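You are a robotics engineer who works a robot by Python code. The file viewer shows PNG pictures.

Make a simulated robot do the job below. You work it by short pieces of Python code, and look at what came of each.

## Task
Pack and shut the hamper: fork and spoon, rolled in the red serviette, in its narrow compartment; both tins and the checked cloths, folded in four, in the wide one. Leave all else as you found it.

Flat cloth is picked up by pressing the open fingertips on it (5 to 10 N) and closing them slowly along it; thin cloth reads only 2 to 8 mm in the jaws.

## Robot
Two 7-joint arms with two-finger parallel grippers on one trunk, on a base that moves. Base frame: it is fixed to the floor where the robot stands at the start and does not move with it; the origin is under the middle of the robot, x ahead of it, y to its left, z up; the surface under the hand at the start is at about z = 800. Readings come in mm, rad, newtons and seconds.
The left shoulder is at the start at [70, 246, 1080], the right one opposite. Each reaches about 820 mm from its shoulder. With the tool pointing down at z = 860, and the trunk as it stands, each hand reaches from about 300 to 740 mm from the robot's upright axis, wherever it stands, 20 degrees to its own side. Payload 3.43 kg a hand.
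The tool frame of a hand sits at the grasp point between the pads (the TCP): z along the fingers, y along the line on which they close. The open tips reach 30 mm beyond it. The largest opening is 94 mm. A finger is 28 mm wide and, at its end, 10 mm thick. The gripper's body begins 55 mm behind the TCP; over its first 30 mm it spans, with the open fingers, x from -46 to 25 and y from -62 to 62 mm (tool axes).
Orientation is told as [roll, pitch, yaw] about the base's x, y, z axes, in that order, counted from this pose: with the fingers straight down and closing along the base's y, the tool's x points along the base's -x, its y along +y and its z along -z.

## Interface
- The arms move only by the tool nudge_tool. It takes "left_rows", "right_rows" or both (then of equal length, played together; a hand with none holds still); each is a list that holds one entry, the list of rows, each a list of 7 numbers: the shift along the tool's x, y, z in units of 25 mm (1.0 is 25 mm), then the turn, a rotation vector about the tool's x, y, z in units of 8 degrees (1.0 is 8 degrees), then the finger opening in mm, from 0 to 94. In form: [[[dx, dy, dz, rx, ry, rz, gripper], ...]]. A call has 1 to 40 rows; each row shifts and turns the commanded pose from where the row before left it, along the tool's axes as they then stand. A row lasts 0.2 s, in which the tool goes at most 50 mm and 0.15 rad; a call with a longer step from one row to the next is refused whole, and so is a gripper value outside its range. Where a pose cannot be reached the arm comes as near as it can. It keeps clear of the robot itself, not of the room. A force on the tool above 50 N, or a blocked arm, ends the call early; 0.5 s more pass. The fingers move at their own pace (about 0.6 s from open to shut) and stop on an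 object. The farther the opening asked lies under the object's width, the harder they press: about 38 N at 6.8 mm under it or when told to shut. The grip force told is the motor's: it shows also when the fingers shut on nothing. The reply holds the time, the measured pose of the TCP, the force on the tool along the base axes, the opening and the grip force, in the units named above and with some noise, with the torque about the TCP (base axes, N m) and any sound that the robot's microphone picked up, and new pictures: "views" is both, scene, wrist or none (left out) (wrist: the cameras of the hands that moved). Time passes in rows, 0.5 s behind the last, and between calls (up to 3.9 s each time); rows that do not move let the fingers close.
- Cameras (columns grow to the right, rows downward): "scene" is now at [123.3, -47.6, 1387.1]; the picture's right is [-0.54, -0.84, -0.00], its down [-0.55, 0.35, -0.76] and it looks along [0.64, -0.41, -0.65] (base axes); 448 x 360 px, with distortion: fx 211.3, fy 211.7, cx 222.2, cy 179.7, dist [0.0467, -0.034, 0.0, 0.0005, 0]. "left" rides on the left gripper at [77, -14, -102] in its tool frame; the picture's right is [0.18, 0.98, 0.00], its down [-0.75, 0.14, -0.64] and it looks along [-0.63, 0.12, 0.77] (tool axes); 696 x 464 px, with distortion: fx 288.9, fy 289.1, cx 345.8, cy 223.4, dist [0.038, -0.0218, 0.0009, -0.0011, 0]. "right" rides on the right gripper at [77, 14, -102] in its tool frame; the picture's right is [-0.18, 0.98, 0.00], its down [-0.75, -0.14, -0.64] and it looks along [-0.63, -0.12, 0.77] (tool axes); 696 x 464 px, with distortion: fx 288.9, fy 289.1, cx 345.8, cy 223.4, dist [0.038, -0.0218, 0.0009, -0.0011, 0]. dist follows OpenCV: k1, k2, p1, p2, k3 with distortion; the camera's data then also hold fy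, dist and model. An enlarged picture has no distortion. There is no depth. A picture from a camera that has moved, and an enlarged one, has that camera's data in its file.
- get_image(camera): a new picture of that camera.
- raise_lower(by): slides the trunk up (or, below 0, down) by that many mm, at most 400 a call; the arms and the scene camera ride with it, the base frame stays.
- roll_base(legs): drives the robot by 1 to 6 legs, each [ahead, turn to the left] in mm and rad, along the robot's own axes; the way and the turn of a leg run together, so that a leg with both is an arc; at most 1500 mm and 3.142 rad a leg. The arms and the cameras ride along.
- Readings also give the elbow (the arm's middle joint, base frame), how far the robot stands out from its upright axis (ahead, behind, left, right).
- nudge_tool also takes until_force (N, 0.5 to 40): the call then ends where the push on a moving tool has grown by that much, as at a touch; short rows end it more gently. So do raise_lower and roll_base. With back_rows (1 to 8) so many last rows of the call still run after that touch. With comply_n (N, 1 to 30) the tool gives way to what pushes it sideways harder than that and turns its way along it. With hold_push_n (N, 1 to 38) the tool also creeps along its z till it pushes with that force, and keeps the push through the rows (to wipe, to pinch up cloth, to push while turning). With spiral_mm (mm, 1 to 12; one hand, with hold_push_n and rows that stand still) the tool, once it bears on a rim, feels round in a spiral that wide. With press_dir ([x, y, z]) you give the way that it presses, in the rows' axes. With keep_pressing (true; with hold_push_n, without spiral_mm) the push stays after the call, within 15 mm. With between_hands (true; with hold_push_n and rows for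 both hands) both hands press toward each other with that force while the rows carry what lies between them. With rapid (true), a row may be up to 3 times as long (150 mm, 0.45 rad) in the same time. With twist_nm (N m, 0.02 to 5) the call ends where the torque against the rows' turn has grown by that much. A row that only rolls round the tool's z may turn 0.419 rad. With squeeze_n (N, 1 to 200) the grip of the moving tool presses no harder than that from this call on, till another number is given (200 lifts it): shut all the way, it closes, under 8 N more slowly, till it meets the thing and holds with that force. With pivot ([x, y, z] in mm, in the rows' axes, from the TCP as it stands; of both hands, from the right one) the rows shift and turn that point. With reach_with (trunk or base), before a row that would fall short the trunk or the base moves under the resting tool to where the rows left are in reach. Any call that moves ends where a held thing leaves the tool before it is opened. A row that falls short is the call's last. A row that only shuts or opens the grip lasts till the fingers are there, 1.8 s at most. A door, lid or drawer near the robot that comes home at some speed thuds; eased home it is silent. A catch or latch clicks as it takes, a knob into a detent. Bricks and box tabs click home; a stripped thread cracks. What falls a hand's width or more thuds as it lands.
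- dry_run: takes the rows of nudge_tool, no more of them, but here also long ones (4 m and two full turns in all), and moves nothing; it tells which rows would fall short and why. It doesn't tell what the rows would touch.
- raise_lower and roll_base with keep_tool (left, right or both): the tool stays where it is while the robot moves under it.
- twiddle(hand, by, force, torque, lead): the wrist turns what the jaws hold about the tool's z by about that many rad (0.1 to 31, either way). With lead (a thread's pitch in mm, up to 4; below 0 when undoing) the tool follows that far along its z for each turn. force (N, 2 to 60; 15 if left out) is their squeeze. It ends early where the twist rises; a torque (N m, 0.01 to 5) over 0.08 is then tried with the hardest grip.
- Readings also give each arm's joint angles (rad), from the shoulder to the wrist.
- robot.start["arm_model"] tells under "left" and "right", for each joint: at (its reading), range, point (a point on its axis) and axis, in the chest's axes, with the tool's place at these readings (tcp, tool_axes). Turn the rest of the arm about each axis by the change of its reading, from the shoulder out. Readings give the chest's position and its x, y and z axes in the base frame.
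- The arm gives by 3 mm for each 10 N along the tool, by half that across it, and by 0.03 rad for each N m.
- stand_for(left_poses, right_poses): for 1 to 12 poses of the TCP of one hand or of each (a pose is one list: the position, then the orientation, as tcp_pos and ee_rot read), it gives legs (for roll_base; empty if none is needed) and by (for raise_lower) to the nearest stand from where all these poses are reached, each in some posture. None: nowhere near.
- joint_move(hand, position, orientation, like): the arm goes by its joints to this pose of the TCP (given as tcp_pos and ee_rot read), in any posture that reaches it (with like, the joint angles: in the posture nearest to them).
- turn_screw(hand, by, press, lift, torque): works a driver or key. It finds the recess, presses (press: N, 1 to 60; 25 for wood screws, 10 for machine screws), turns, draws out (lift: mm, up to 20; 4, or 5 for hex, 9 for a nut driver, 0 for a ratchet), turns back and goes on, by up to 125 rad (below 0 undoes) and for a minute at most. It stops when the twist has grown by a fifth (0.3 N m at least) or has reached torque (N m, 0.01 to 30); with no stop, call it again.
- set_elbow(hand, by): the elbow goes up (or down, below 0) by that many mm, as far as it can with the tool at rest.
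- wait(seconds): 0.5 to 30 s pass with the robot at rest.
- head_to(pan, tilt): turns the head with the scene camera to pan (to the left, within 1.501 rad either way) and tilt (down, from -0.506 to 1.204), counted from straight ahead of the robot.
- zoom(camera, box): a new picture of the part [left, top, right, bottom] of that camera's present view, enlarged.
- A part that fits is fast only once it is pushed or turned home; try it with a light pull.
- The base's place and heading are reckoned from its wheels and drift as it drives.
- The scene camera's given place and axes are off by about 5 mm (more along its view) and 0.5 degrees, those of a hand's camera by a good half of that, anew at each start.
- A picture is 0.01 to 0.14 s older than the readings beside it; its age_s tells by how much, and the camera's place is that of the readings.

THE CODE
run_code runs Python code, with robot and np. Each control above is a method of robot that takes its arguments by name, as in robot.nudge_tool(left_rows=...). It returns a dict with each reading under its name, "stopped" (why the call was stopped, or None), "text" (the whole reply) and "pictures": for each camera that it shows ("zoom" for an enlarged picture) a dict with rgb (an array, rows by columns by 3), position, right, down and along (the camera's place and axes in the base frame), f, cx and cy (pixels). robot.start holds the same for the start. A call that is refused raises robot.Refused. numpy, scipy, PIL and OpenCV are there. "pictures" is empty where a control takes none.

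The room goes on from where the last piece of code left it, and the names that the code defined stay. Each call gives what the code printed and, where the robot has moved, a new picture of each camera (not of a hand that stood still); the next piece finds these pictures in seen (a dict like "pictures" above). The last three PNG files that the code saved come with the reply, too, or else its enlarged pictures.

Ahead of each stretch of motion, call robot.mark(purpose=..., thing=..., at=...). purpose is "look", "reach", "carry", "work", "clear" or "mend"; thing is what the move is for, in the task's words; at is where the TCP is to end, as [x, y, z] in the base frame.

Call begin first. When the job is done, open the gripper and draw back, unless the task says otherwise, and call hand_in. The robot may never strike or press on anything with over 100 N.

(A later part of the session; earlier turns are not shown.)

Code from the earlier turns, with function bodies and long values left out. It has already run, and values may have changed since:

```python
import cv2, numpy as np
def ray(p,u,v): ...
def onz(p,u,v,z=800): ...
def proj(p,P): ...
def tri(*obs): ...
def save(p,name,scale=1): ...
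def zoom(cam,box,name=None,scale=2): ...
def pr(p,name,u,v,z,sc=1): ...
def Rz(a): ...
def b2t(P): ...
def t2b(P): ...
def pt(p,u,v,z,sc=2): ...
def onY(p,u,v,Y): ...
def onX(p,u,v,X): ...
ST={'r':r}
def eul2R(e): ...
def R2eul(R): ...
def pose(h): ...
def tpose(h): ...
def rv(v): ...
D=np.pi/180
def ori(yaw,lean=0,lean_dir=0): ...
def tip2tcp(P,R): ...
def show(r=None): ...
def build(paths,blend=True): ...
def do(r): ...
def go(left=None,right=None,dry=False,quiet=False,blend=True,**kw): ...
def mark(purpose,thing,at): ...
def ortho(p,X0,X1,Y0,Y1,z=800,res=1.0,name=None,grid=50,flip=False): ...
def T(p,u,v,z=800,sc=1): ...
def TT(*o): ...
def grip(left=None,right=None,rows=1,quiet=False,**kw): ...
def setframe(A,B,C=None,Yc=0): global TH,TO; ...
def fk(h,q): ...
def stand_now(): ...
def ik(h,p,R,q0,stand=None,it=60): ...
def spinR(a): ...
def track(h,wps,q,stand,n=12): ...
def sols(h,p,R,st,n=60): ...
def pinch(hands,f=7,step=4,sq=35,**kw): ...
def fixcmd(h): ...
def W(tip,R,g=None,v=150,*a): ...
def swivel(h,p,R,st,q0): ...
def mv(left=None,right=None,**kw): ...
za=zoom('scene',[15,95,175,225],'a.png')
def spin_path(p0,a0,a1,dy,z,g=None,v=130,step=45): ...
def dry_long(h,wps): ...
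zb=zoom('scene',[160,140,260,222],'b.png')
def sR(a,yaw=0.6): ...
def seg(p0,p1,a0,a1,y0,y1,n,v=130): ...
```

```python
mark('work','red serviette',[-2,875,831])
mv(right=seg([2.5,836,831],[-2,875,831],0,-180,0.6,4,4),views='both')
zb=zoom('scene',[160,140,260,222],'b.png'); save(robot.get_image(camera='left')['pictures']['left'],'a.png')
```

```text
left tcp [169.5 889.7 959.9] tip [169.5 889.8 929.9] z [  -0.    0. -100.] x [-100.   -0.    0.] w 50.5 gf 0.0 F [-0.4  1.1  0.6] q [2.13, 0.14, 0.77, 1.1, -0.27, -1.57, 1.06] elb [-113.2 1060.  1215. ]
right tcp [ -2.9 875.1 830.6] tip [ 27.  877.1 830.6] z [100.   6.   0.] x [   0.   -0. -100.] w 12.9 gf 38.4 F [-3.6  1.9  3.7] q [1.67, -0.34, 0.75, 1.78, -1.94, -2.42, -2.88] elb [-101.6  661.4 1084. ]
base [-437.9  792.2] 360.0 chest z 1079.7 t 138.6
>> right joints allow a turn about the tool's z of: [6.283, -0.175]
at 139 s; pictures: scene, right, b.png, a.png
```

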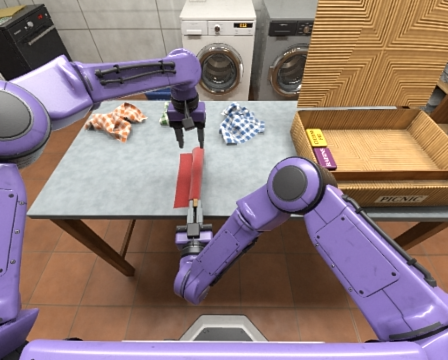

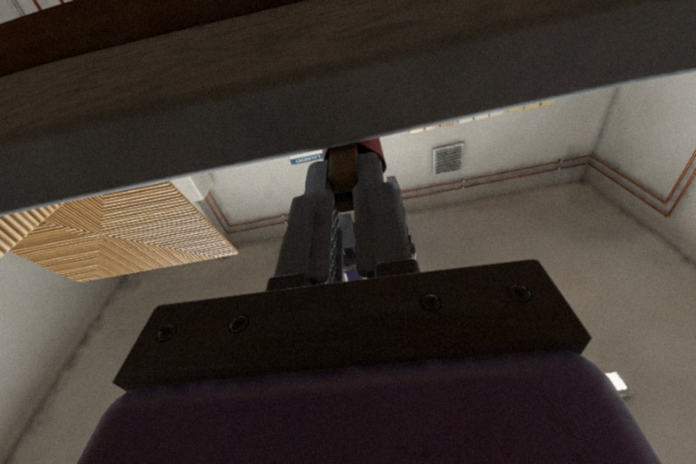

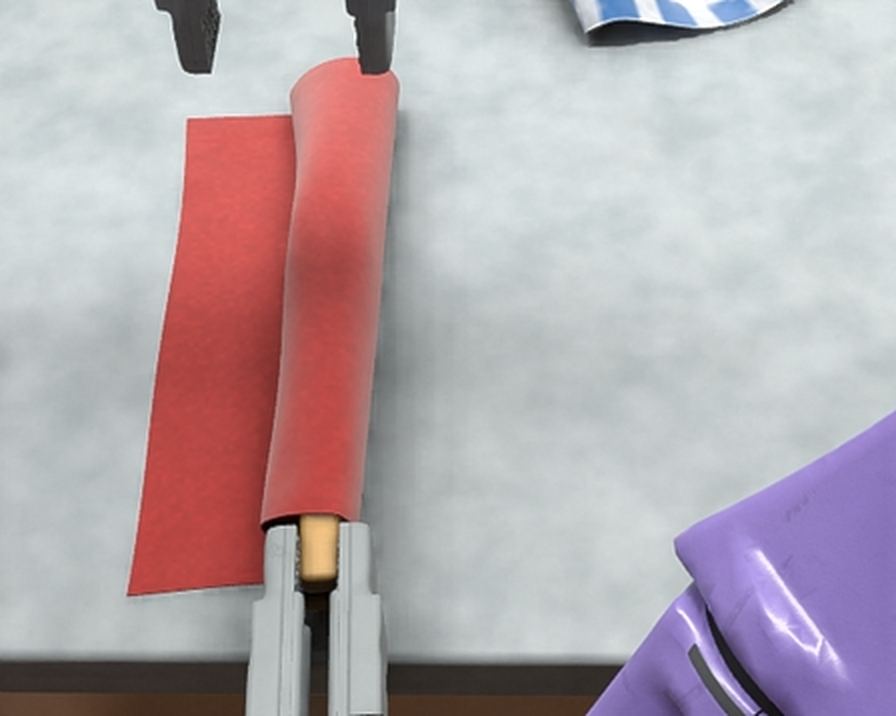

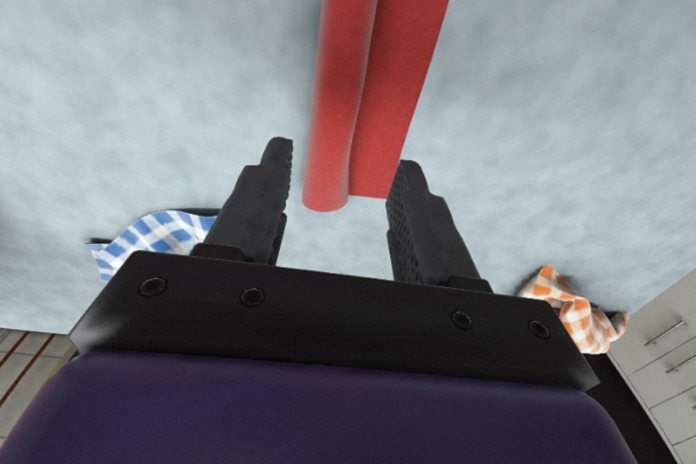

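```python
mark('reach','red serviette',[95,881.5,845])
mv(left=[([100,882,900],ori(4),54,130),([95,881.5,845],ori(4),54,80)],quiet=True)
grip(left=0,squeeze_n=15,views='both')
zb=zoom('scene',[160,140,260,222],'b.png')
```

```text
left tcp [ 94.6 881.3 844.7] tip [ 94.6 881.3 814.7] z [  -0.    0. -100.] x [-100.   -7.    0.] w 16.3 gf 11.7 F [1.1 1.  1.1] q [2.13, 0.19, 0.67, 1.53, -0.54, -1.11, 1.2] elb [-112.7 1075.6 1213. ]
right tcp [ -3.2 875.3 830.9] tip [ 26.7 877.3 830.9] z [100.   7.   0.] x [   0.   -0. -100.] w 12.9 gf 37.9 F [-5.   1.6  3.1] q [1.66, -0.34, 0.75, 1.78, -1.94, -2.42, -2.88] elb [-102.1  662.3 1084. ]
base [-437.9  792.2] 360.0 chest z 1081.4 t 143.5
>> left_mean force: [-0.27, -0.83, 1.04]
>> right_mean force: [2.63, -3.47, 3.68]
>> left joints allow a turn about the tool's z of: [4.712, -2.443]
at 144 s; pictures: scene, right, left, b.png
```

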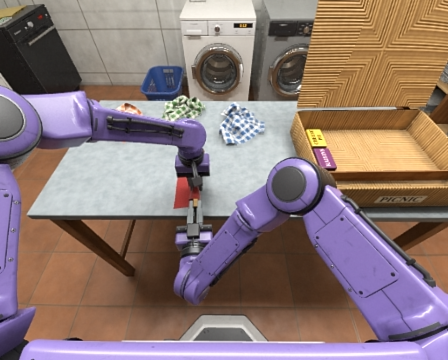

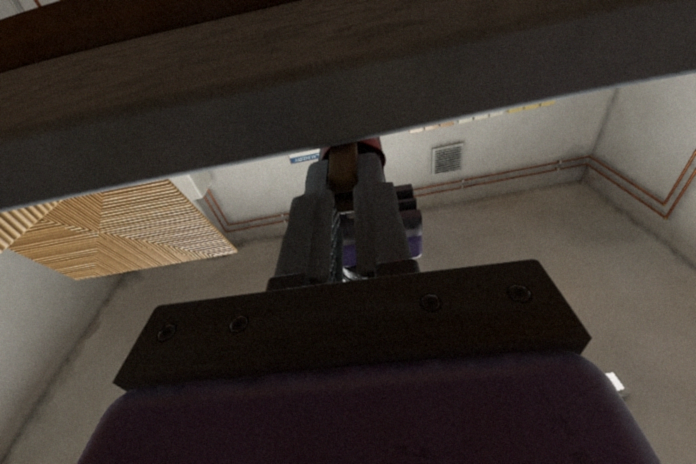

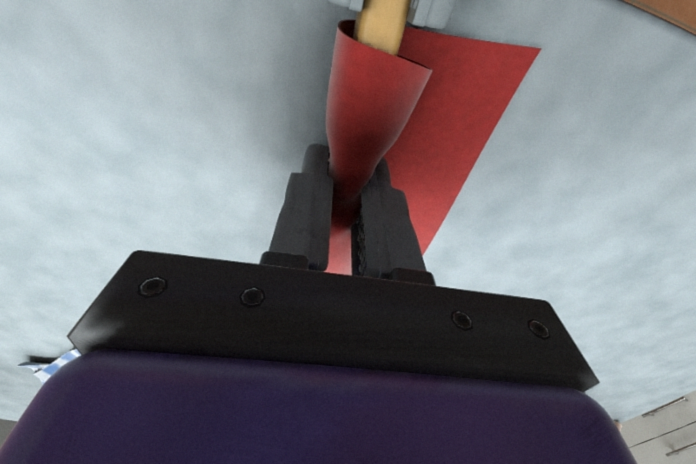

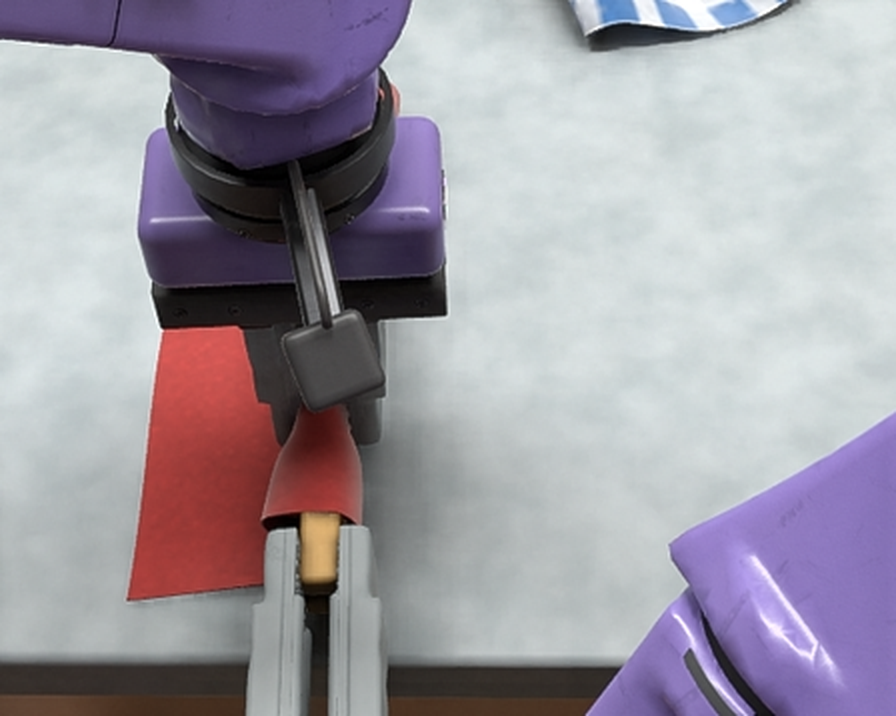

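```python
rows=[[0,0,0,0,0,0,32]]+[[0,0,-0.5,0,0,0,32]]*3+[[0,0,0,0,0,2.8125,32]]*16+[[0,0,0.6,0,0,0,32]]*2+[[0,0,0.3,0,0,0,32]]
d=robot.dry_run(right_rows=[rows]); print([l for l in d['text'].split('\n') if l.split(':')[0] not in robot.start])
if 'every row' in d['text']:
    mark('reach','fork and spoon',[-2,875,831])
    do(robot.nudge_tool(right_rows=[rows],views='both')); ST['g']['right']=32.; show()
    zb=zoom('scene',[160,140,260,222],'b.png')
```

```text
['every row is in reach']
left tcp [ 94.7 881.3 844.4] tip [ 94.7 881.4 814.4] z [  -0.    0. -100.] x [-100.   -7.    0.] w 16.3 gf 11.8 F [0.1 0.9 0.6] q [2.13, 0.19, 0.67, 1.53, -0.54, -1.11, 1.2] elb [-112.7 1075.6 1213. ]
right tcp [ -2.9 875.4 831.1] tip [ 27.  877.3 831.1] z [100.   6.  -0.] x [   0.   -0. -100.] w 31.9 gf 0.1 F [-4.2  1.8  3.6] q [1.1, 0.07, 1.17, 1.78, -2.81, -2.29, 2.69] elb [-115.  554.  938.]
base [-437.9  792.2] 360.0 chest z 1080.9 t 149.4
>> right joints allow a turn about the tool's z of: [0.349, -3.142]
at 149 s; pictures: scene, right, b.png
```

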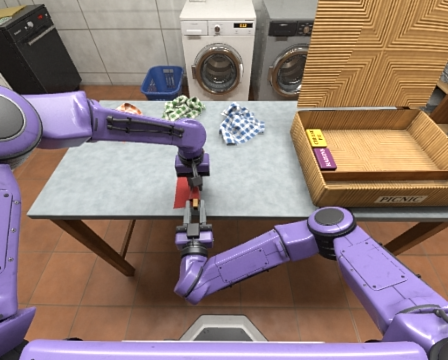

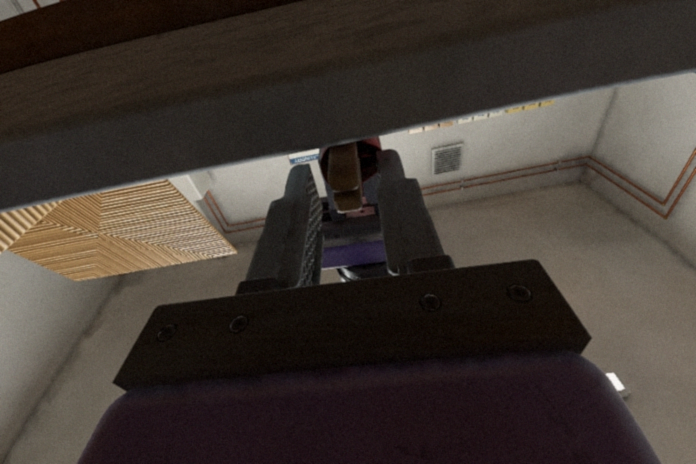

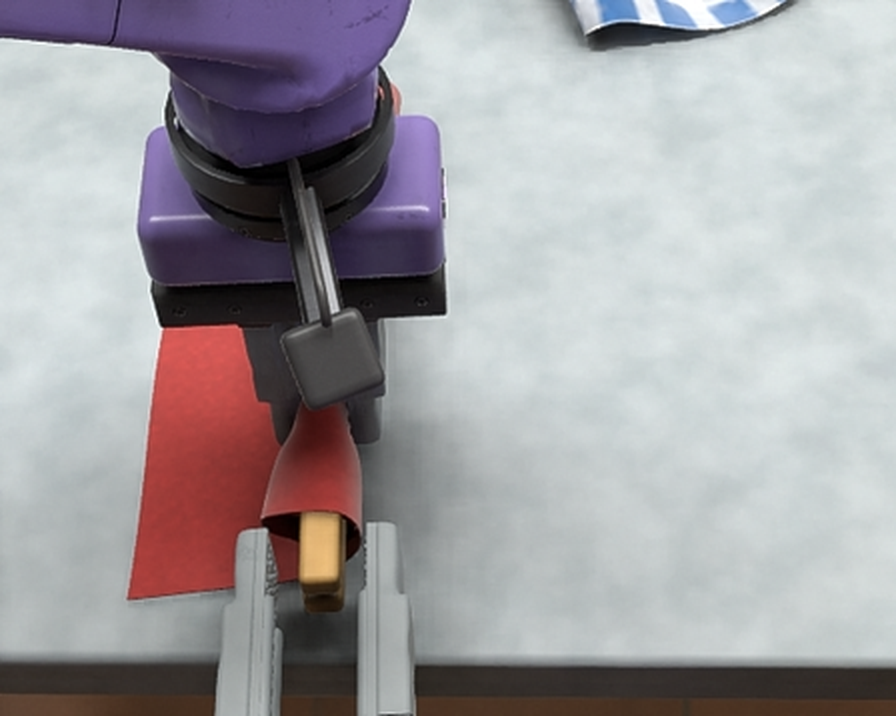

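```python
mark('reach','fork and spoon',[-2,875,831])
grip(right=0,squeeze_n=38,quiet=True)
mark('clear','red serviette',[200,905,930])
grip(left=50,quiet=True)
mv(left=[([97,882,890],ori(4),54,110),([200,905,930],ori(4),50,170)],quiet=True)
sp=seg([-2,875,831],[-4,890,831],180,0,4,4,4)+seg([-4,890,831],[-4,880,831],0,-175,4,4,4)
dry_long('right',seg([-2,875,831],[-4,890,831],180,0,4,4,12)+seg([-4,890,831],[-4,880,831],0,-180,4,4,12))
mark('work','red serviette',[-4,890,831])
mv(right=sp[:4]+seg([-4,890,831],[-4,885,831],0,-90,4,4,2),views='both')
zb=zoom('scene',[160,140,260,222],'b.png'); save(robot.get_image(camera='left')['pictures']['left'],'a.png')
```

```text
['every row is in reach']
left tcp [199.3 904.8 929.8] tip [199.3 904.8 899.8] z [   0.    0. -100.] x [-100.   -6.   -0.] w 50.2 gf 0.0 F [-0.9  0.9  0.2] q [2.01, 0.1, 0.74, 0.93, -0.27, -1.56, 1.04] elb [ -98.  1048.3 1185. ]
right tcp [ -3.  885.6 830.6] tip [ 26.9 887.7 830.5] z [100.   7.  -0.] x [ -7. 100.  -0.] w 12.9 gf 38.2 F [-3.7  2.4  4.4] q [1.54, -0.25, 0.83, 1.75, -2.09, -2.44, -1.44] elb [ -94.3  640.5 1054. ]
base [-437.9  792.2] 360.0 chest z 1081.5 t 160.9
>> right joints allow a turn about the tool's z of: [5.061, -1.571]
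at 161 s; pictures: scene, right, left, b.png, a.png
```

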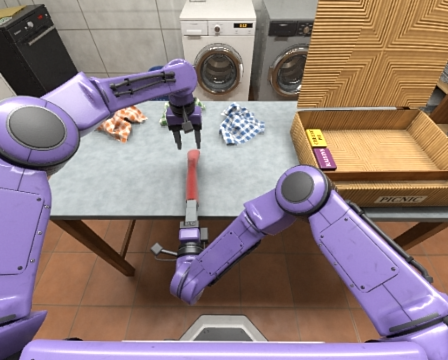

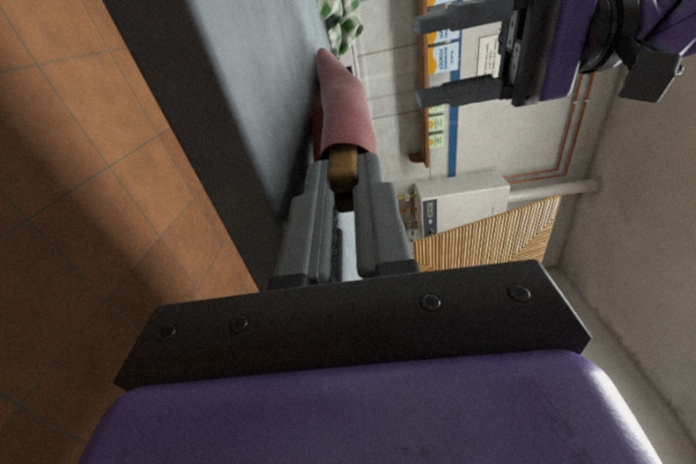

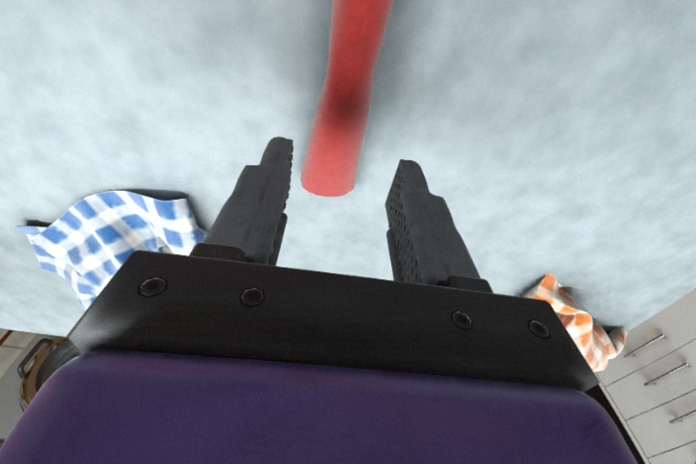

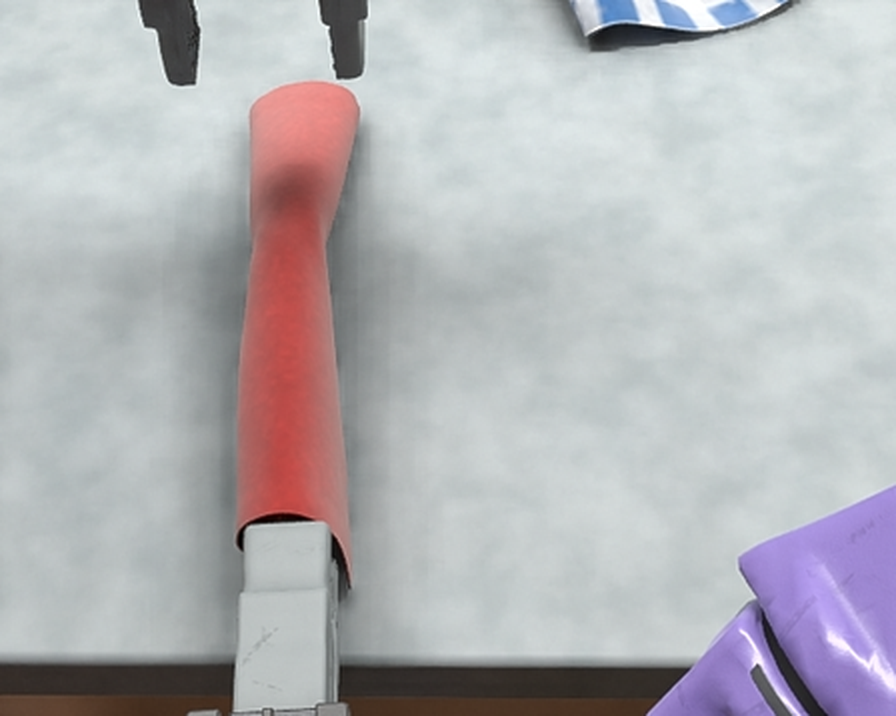

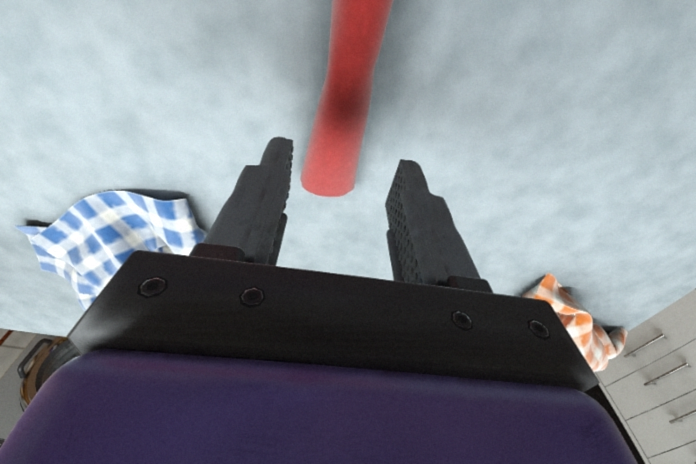

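```python
mark('work','red serviette',[-4,878,818])
mv(right=seg([-4,885,831],[-4,878,829],-90,-180,4,4,2)+[([-4,878,817.5],None,None,40)],quiet=True)
Rl=ori(4,14,4)
mark('reach','red serviette',tip2tcp([246,896,806],Rl))
mv(left=[W([238,897,855],Rl,56,120),W([246,896,806],Rl,56,70)],views='both')
zb=zoom('scene',[160,130,260,222],'b.png')
```

```text
left tcp [238.4 895.4 835.4] tip [245.6 895.9 806.3] z [ 24.   2. -97.] x [-97.  -7. -24.] w 55.1 gf 0.0 F [-0.7  0.4  1.8] q [1.86, 0.05, 0.67, 0.93, -0.61, -1.1, 0.99] elb [ -85.4 1035.3 1143. ]
right tcp [ -2.6 878.9 817.5] tip [ 27.3 881.  817.5] z [100.   7.   0.] x [   0.   -0. -100.] w 12.9 gf 37.7 F [-4.1  2.6  4.1] q [1.59, -0.32, 0.75, 1.73, -2.0, -2.42, -2.92] elb [-100.   657.7 1065. ]
base [-437.9  792.2] 360.0 chest z 1081.7 t 166.3
>> left joints allow a turn about the tool's z of: [4.189, -2.443]
at 166 s; pictures: scene, right, left, b.png
```

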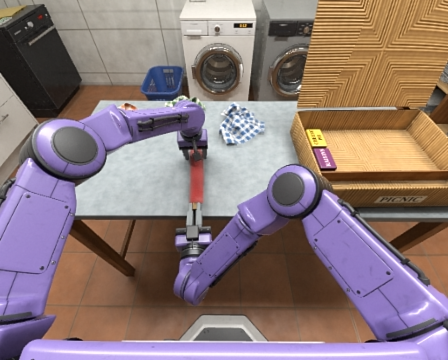

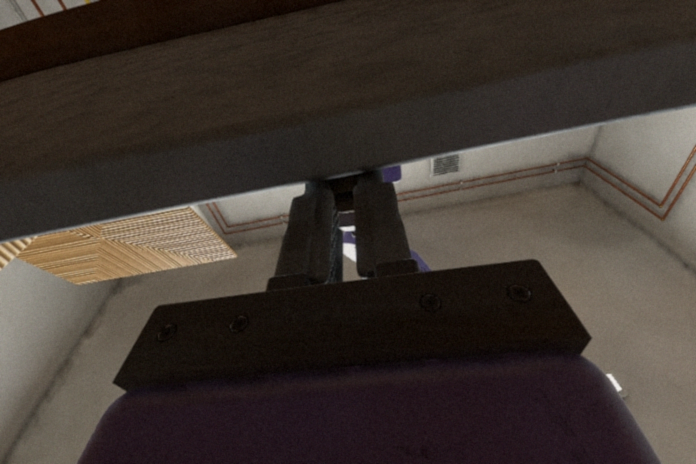

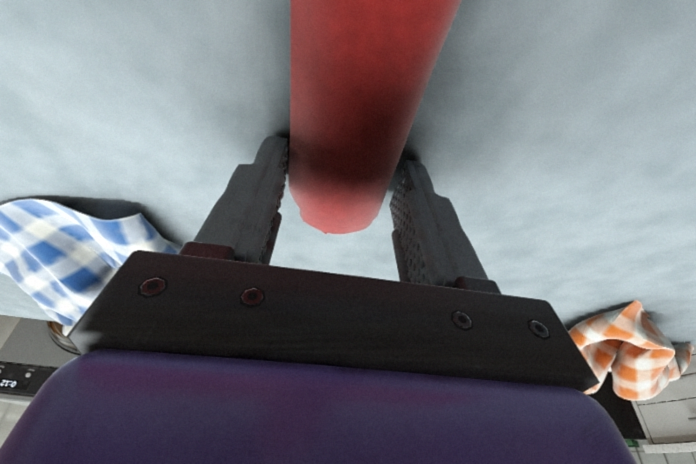

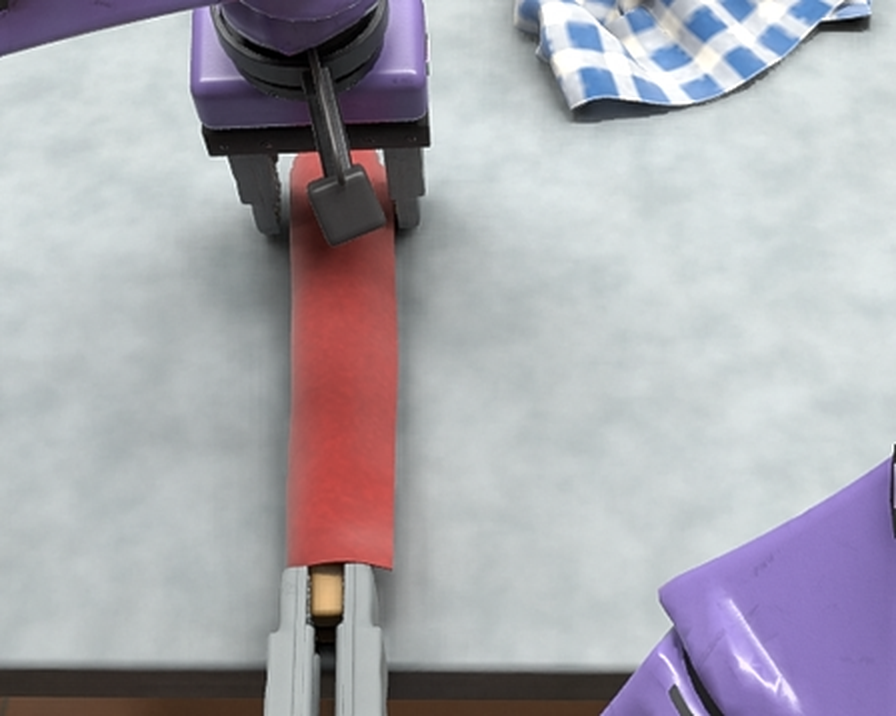

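```python
mark('reach','red serviette',tip2tcp([255,896,806],Rl))
mv(left=[W([255,896,806],Rl,44,50)],quiet=True)
grip(left=0,squeeze_n=12,quiet=True)
mark('work','fork and spoon',[4,879,816])
grip(right=24,quiet=True)
Rq=sR(-180,4)
mv(right=[W([-3,879,817],Rq,24,90)],quiet=True)
grip(right=0,squeeze_n=10,quiet=True)
mv(right=[W([34,881.3,816.5],Rq,0,35)],until_force=5,views='both')
zb=zoom('scene',[160,130,260,222],'b.png')
```

```text
left tcp [247.2 895.8 835.2] tip [254.4 896.2 806.1] z [ 24.   1. -97.] x [-97.  -7. -24.] w 6.5 gf 30.7 F [-0.5  0.6  2.3] q [1.83, 0.03, 0.68, 0.85, -0.58, -1.13, 0.96] elb [ -82.9 1029.9 1131. ]
right tcp [  5.1 879.7 816.5] tip [ 35.  881.8 816.5] z [100.   7.  -0.] x [  -0.   -0. -100.] w 0.4 gf 0.1 F [-4.5  1.7  4. ] q [1.61, -0.33, 0.74, 1.72, -2.02, -2.37, -2.94] elb [-101.2  660.4 1068. ]
base [-437.9  792.2] 360.0 chest z 1079.8 t 175.8
>> right joints allow a turn about the tool's z of: [6.283, 0.0]
at 176 s; pictures: scene, right, left, b.png
```

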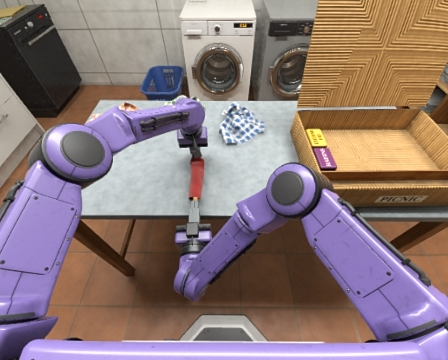

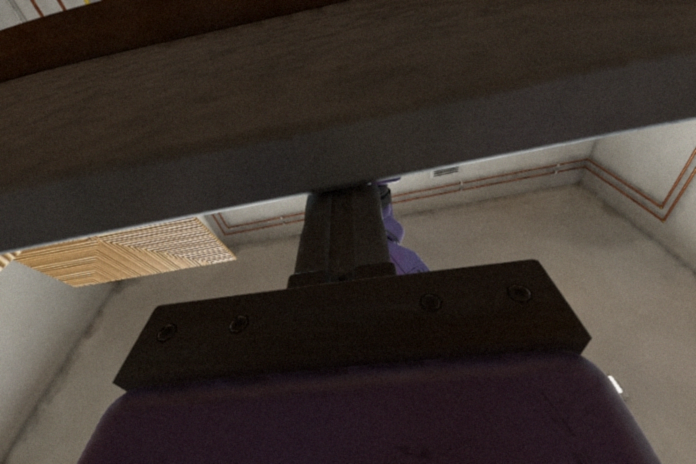

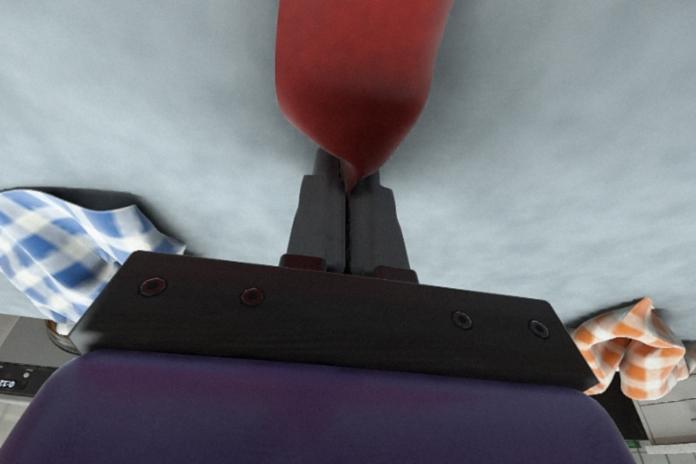

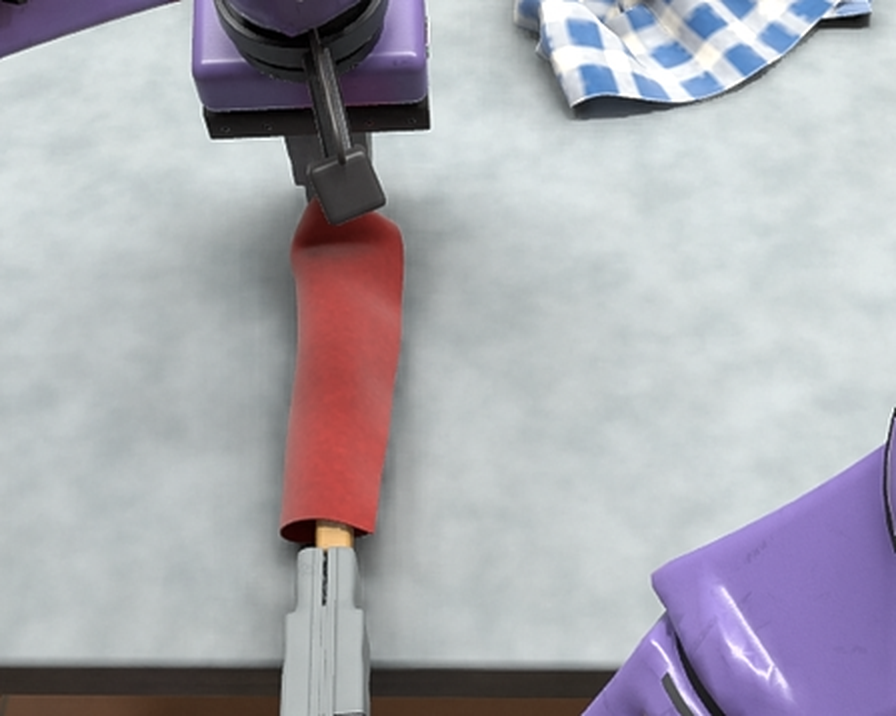

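```python
mark('work','red serviette',tip2tcp([272,897,806],Rl))
mv(left=[W([272,897,806],Rl,None,50)],quiet=True)
mark('clear','red serviette',[150,1090,960])
grip(left=44,quiet=True)
def pR(a,pitch,yaw=4): return Rz(yaw*D)@rv([0,pitch*D,0])@spinR(a)
mark('reach','red serviette',[120,886,890])
pl_=[W([265,900,870],Rl,44,130),([210,1000,950],ori(0,5,0),44,200),([160,1080,960],ori(0),44,200),([150,1090,960],ori(0),44,200)]
pr_=[([-22,876,835],pR(-160,5),0,130),([0,870,895],pR(-100,28),30,200),([70,878,920],pR(-40,62),55,200),([120,886,890],pR(0,90),62,200)]
mv(left=pl_,right=pr_,views='both')
zb=zoom('scene',[160,130,260,222],'b.png')
```

```text
left tcp [ 149.5 1089.8  960.1] tip [ 149.6 1089.7  930.1] z [   0.   -0. -100.] x [-100.   -0.   -0.] w 44.5 gf 0.1 F [-0.1  0.2  0.4] q [2.27, 0.6, 0.64, 1.35, -0.44, -1.54, 0.83] elb [-163.6 1188.7 1222. ]
right tcp [120.7 887.2 890.4] tip [120.9 887.2 860.4] z [   0.   -0. -100.] x [100.   7.   0.] w 61.6 gf 0.1 F [-0.5  0.3  0. ] q [1.46, -0.18, 1.77, 0.82, -1.12, -2.04, -1.55] elb [ -89.8  626.1 1057. ]
base [-437.9  792.2] 360.0 chest z 1081.0 t 183.3
>> left joints allow a turn about the tool's z of: [4.712, -2.967]
>> right joints allow a turn about the tool's z of: [4.887, -1.396]
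at 183 s; pictures: scene, right, left, b.png
```

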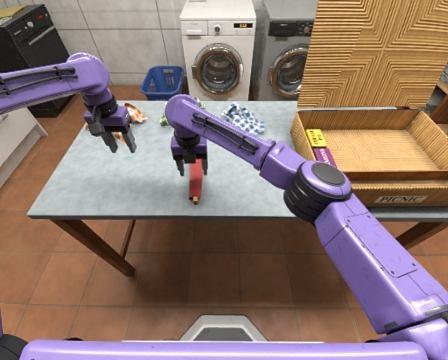

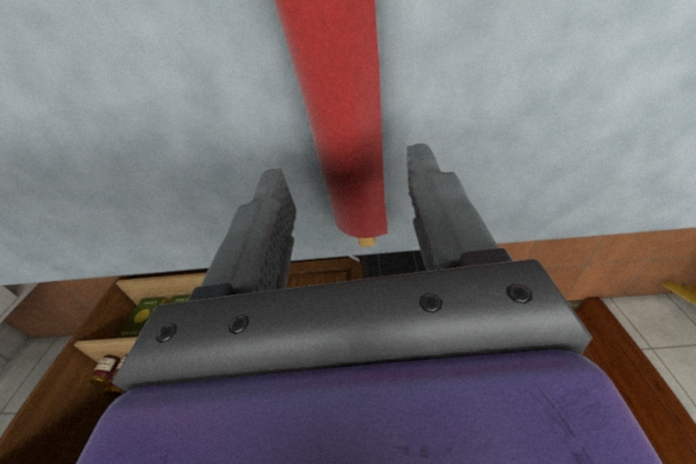

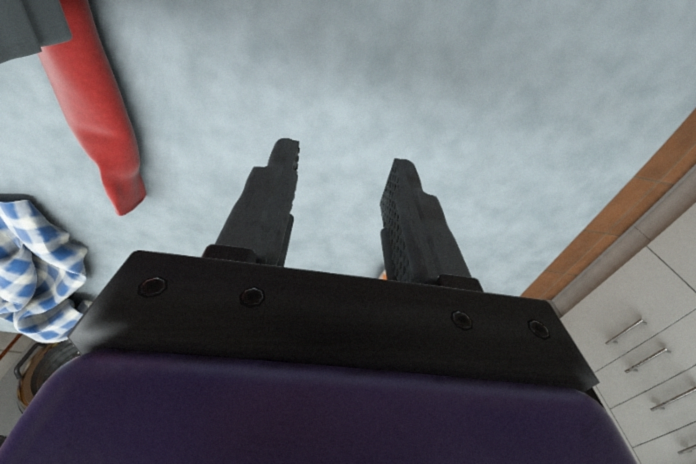

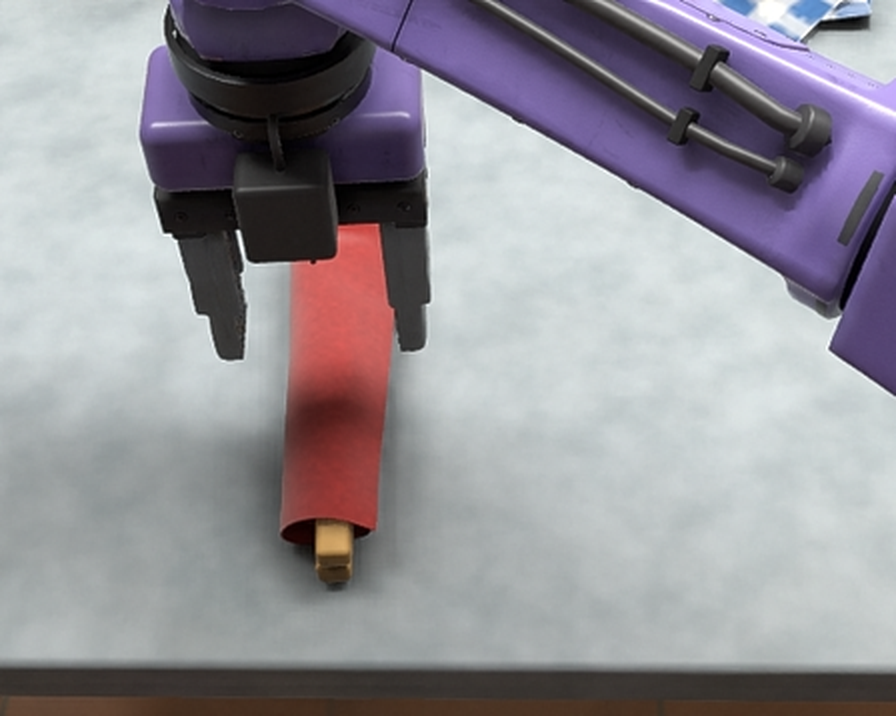

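```python
R13=seen['right']
a=T(R13,316,140,818);b=T(R13,383,135,818);print(a,b,(a+b)/2,'end',T(R13,367,246,826),T(R13,360,237,832))
yc=(a+b)[1]/2
mark('reach','red serviette',[116,yc,834.5])
mv(right=[([116,yc,860],ori(183),62,90),([116,yc,834.5],ori(183),60,60)],quiet=True)
grip(right=0,squeeze_n=12)
Rh=ori(91,5,180)
mark('carry','fork and spoon rolled in the red serviette',[86,385,945])
mv(right=[([116,yc-5,900],ori(183),None,130),([110,740,965],ori(160),None,200),([92,480,975],ori(100,3,180),None,200),([86,385,950],Rh,None,150)],views='both')
```

```text
[124.5 905.2 818. ] [122.9 862.9 818. ] [123.7 884.  818. ] end [ 35.3 879.4 826. ] [ 51.2 883.9 832. ]
left tcp [ 149.5 1089.8  960.1] tip [ 149.6 1089.7  930.1] z [   0.   -0. -100.] x [-100.   -0.   -0.] w 44.5 gf 0.0 F [0.  0.  0.2] q [2.27, 0.6, 0.64, 1.35, -0.44, -1.54, 0.83] elb [-163.6 1188.7 1222. ]
right tcp [117.3 884.3 835. ] tip [117.5 884.3 805. ] z [   0.   -0. -100.] x [100.   5.   0.] w 17.1 gf 10.7 F [0.4 1.  1.5] q [1.36, -0.16, 1.76, 0.84, -1.25, -1.94, -1.58] elb [ -93.5  622.2 1026. ]
base [-437.9  792.2] 360.0 chest z 1080.8 t 188.4
>> left_mean force: [0.04, -0.24, 0.6]
>> right_mean force: [-0.38, -0.52, 0.44]
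>> right joints allow a turn about the tool's z of: [4.712, -1.396]
left tcp [ 149.7 1089.5  960.2] tip [ 149.7 1089.4  930.2] z [   0.   -0. -100.] x [-100.   -0.   -0.] w 44.5 gf 0.1 F [-0.4  0.8  0.6] q [2.27, 0.6, 0.64, 1.35, -0.44, -1.54, 0.83] elb [-163.6 1188.7 1222. ]
right tcp [ 85.9 385.5 951.5] tip [ 83.4 385.3 921.6] z [  -8.   -0. -100.] x [   1. -100.    0.] w 16.7 gf 9.3 F [-0.1  0.4 -0.5] q [1.67, 1.13, 1.61, 1.49, -0.72, -2.22, -0.43] elb [-219.1  296.9 1097. ]
base [-437.9  792.2] 360.0 chest z 1081.5 t 193.1
>> right joints allow a turn about the tool's z of: [3.665, -2.967]
at 193 s; pictures: scene, right
```

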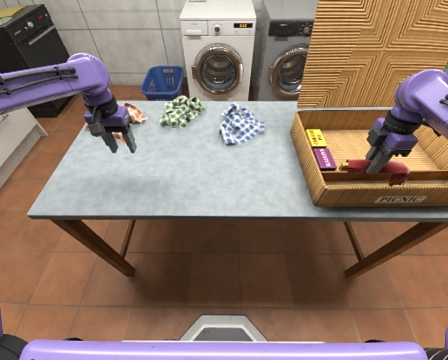

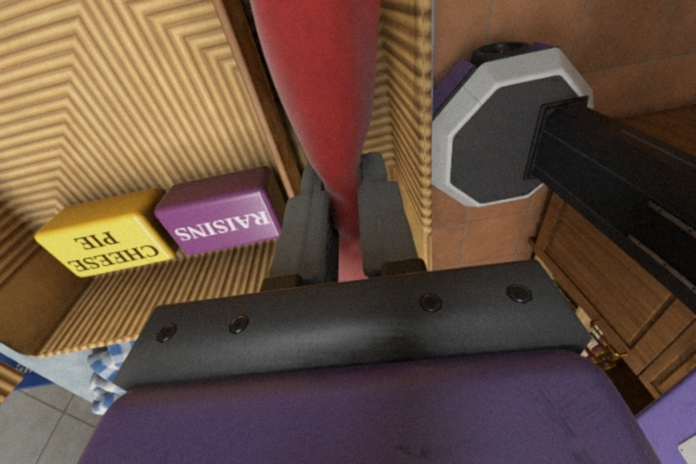

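```python
R14=seen['right']
zb=zoom('scene',[320,130,430,215],'a.png')
print('div top',T(R14,220,0,860),T(R14,293,192,860),'rim',T(R14,424,20,895),T(R14,424,230,895),T(R14,432,20,895))
print('raisins',[T(R14,*uv,852) for uv in[(154,213),(180,257),(280,238),(265,187)]])
```

```text
div top [130.3 304.7 860. ] [127.5 424.9 860. ] rim [ 34.6 327.9 895. ] [ 34.5 457.6 895. ] [ 30.9 328.6 895. ]
raisins [array([243.3, 424.5, 852. ]), array([249.4, 475.1, 852. ]), array([154.9, 474.9, 852. ]), array([149.4, 420.3, 852. ])]
at 194 s; pictures: a.png
```

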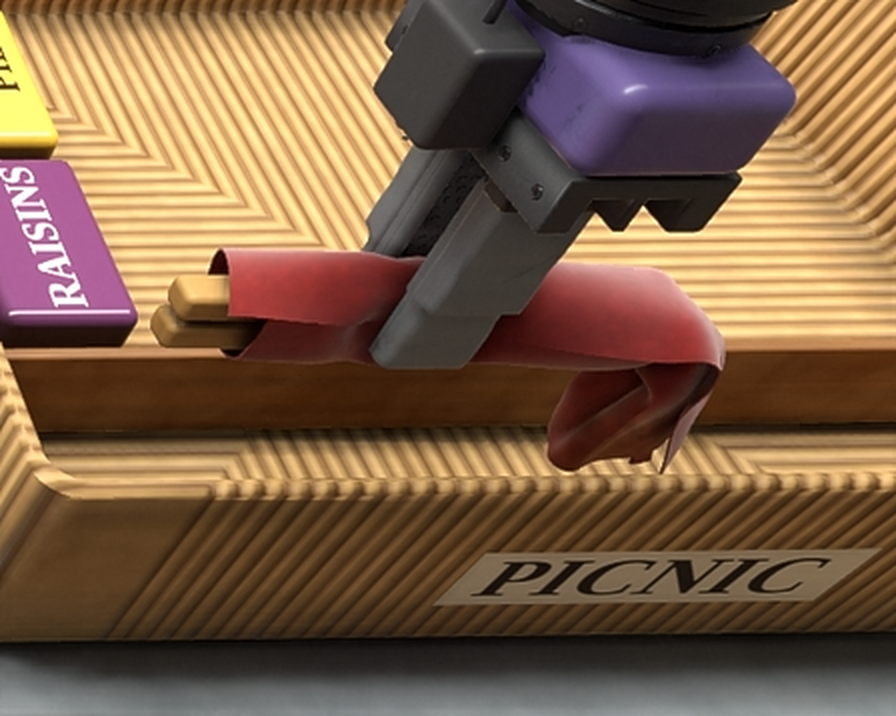

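```python
mark('carry','fork and spoon rolled in the red serviette',tip2tcp([82,410,814],Rh))
mv(right=[W([84,320,900],Rh,None,130),W([84,312,868],Rh,None,80),W([83,345,835],Rh,None,70),W([82,385,818],Rh,None,70),W([82,410,814],Rh,None,60)],views='both')
zb=zoom('scene',[300,130,430,215],'a.png')
```

```text
left tcp [ 149.6 1089.6  960.1] tip [ 149.7 1089.5  930.1] z [   0.   -0. -100.] x [-100.    0.   -0.] w 44.5 gf 0.1 F [-0.5  0.8  0.9] q [2.27, 0.6, 0.64, 1.34, -0.44, -1.55, 0.83] elb [-163.6 1188.7 1221. ]
right tcp [ 85.2 410.  845.4] tip [ 82.7 409.8 815.5] z [  -8.   -1. -100.] x [   1. -100.    0.] w 16.7 gf 10.1 F [-0.5 -0.2  0.3] q [1.51, 1.11, 1.53, 1.54, -0.97, -1.88, -0.56] elb [-214.1  300.3 1068. ]
base [-437.9  792.2] 360.0 chest z 1079.5 t 197.5
>> right joints allow a turn about the tool's z of: [3.665, -2.443]
at 197 s; pictures: scene, right, a.png
```

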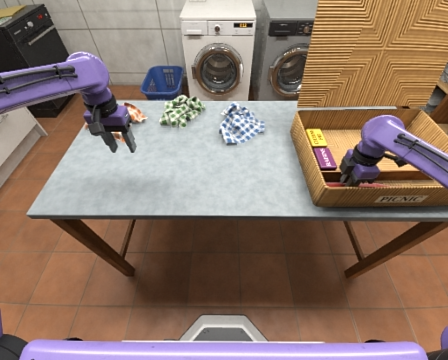

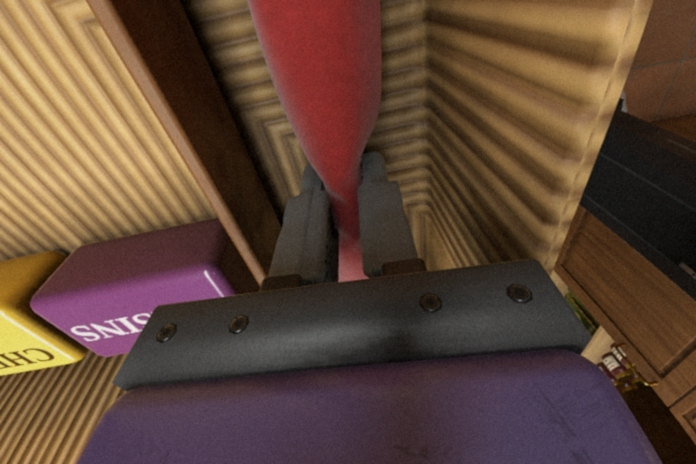

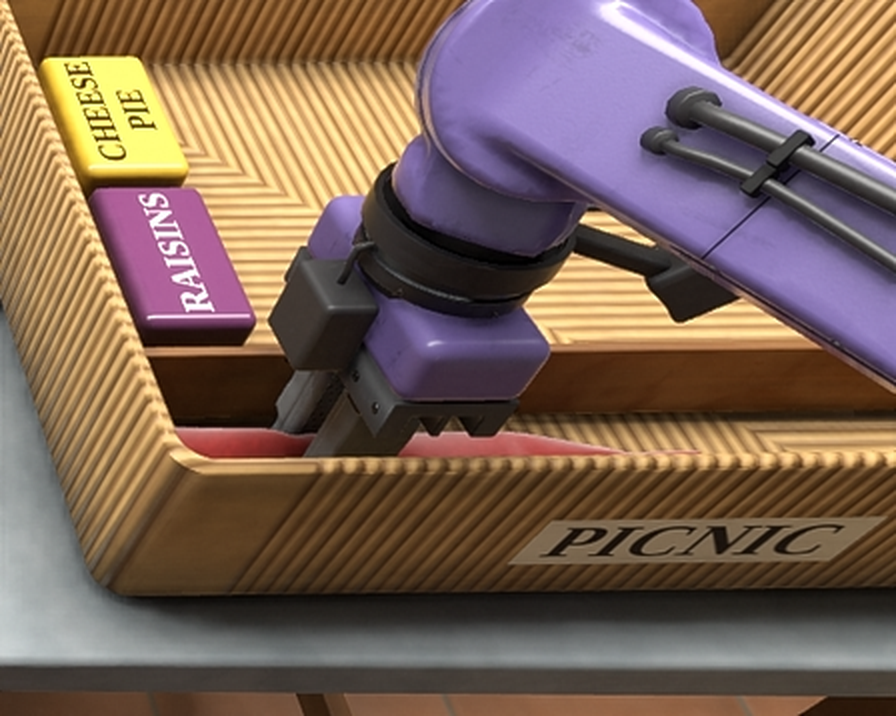

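```python
mark('work','fork and spoon rolled in the red serviette',tip2tcp([82,438,813],Rh))
grip(right=0,squeeze_n=2,quiet=True)
mv(right=[W([82,438,812.5],Rh,None,20)],until_force=4.5,views='both')
zb=zoom('scene',[300,130,430,215],'a.png')
```

```text
left tcp [ 149.6 1089.2  960.2] tip [ 149.7 1089.1  930.2] z [   0.   -0. -100.] x [-100.   -0.   -0.] w 44.5 gf 0.0 F [-0.1  0.9  0.5] q [2.26, 0.6, 0.64, 1.35, -0.44, -1.54, 0.83] elb [-163.6 1188.7 1223. ]
right tcp [ 85.2 437.  843.8] tip [ 82.7 436.9 813.9] z [  -8.   -0. -100.] x [   1. -100.    0.] w 17.1 gf 5.6 F [ 0.9 -2.8  0.5] q [1.45, 1.08, 1.59, 1.57, -0.98, -1.89, -0.48] elb [-206.7  305.9 1064. ]
base [-437.8  792.1] 360.0 chest z 1083.1 t 200.4
>> right joints allow a turn about the tool's z of: [3.665, -2.618]
at 200 s; pictures: scene, right, a.png
```

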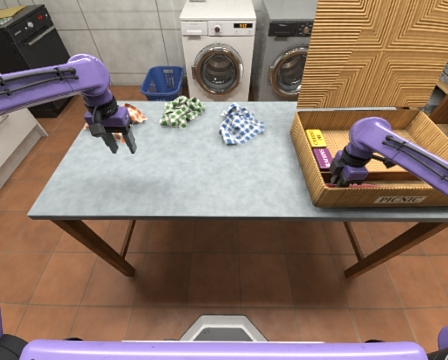

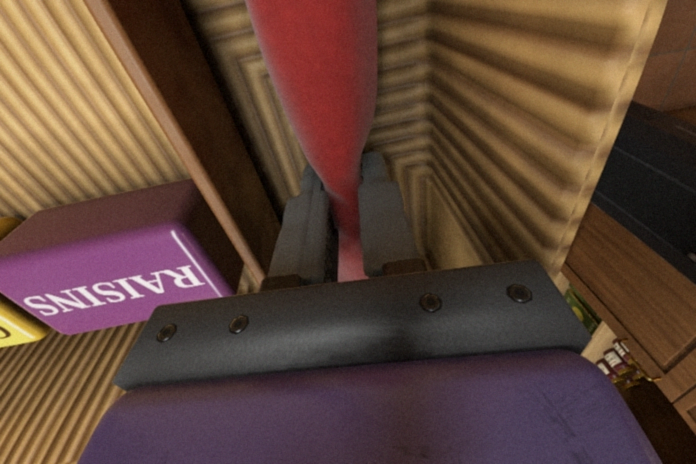

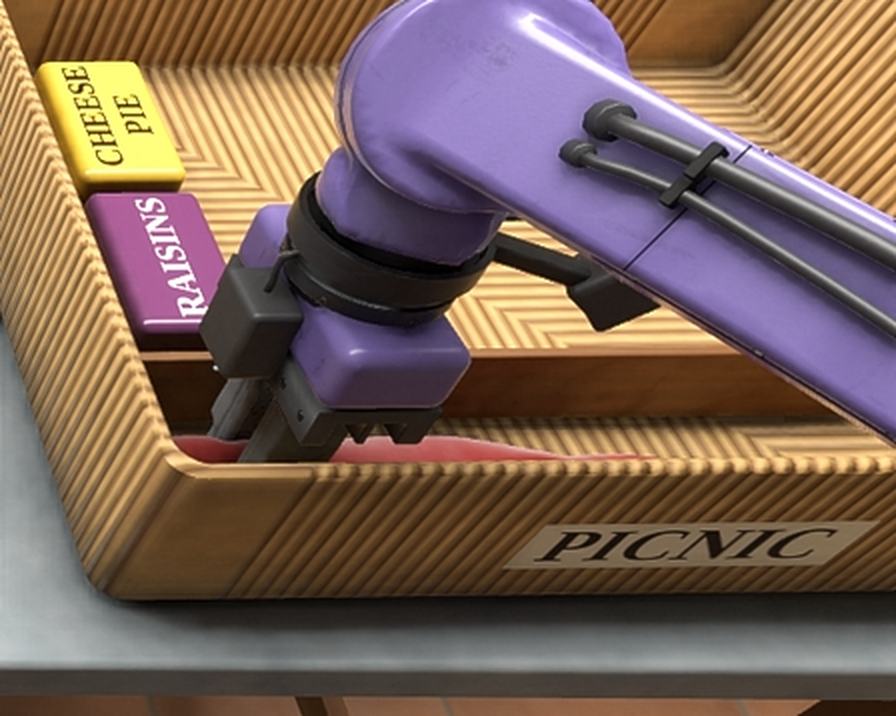

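```python
mark('clear','fork and spoon rolled in the red serviette',[70,420,985])
grip(right=34,squeeze_n=35,quiet=True)
mv(right=[W([86,436,870],Rh,34,90),([80,400,985],ori(80),40,160)],views='both')
save(robot.zoom(camera='right',box=[150,0,550,300])['pictures']['zoom'],'b.png',1.5)
```

```text
left tcp [ 149.7 1089.5  960.1] tip [ 149.7 1089.4  930.1] z [   0.   -0. -100.] x [-100.    0.   -0.] w 44.5 gf 0.1 F [-0.3  0.6  0.5] q [2.27, 0.6, 0.64, 1.35, -0.44, -1.54, 0.83] elb [-163.6 1188.7 1223. ]
right tcp [ 80.3 401.2 986.3] tip [ 80.5 401.1 956.3] z [   0.   -0. -100.] x [-18. -98.   0.] w 40.3 gf 0.0 F [-0.3  0.6  0.2] q [1.77, 1.17, 1.58, 1.59, -0.72, -2.19, -0.19] elb [-230.9  291.5 1110. ]
base [-437.8  792.1] 360.0 chest z 1081.8 t 207.8
>> right joints allow a turn about the tool's z of: [3.316, -3.316]
at 208 s; pictures: scene, right, b.png
```

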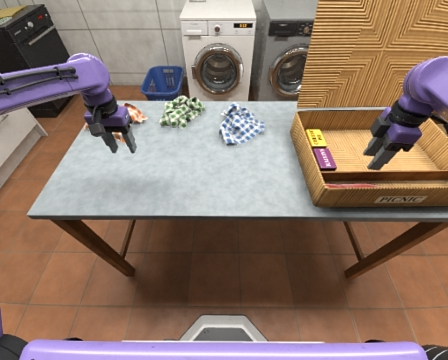

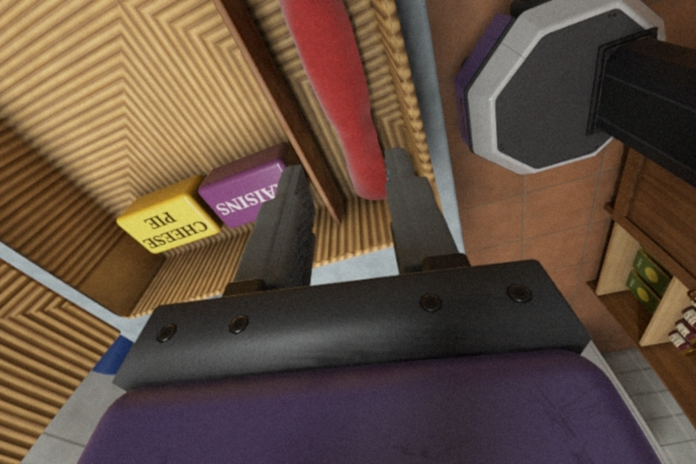

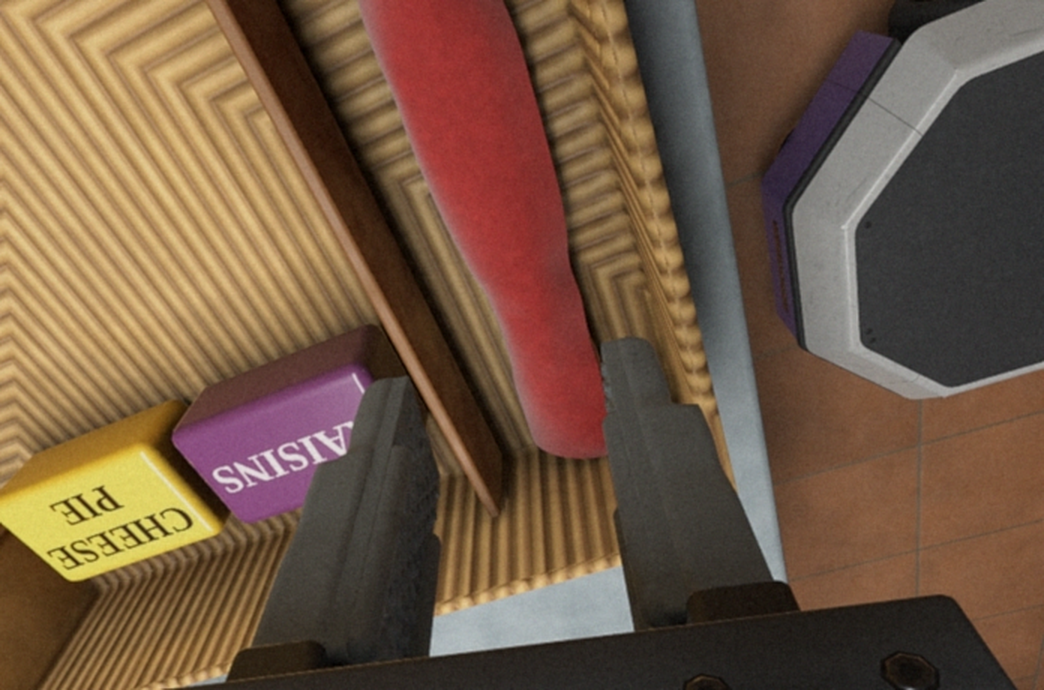

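```python
B1=zoom('scene',[205,92,280,152],'a.png'); G1=zoom('scene',[145,82,220,142],'b.png'); O1=za
```

```text
at 208 s; pictures: a.png, b.png
```

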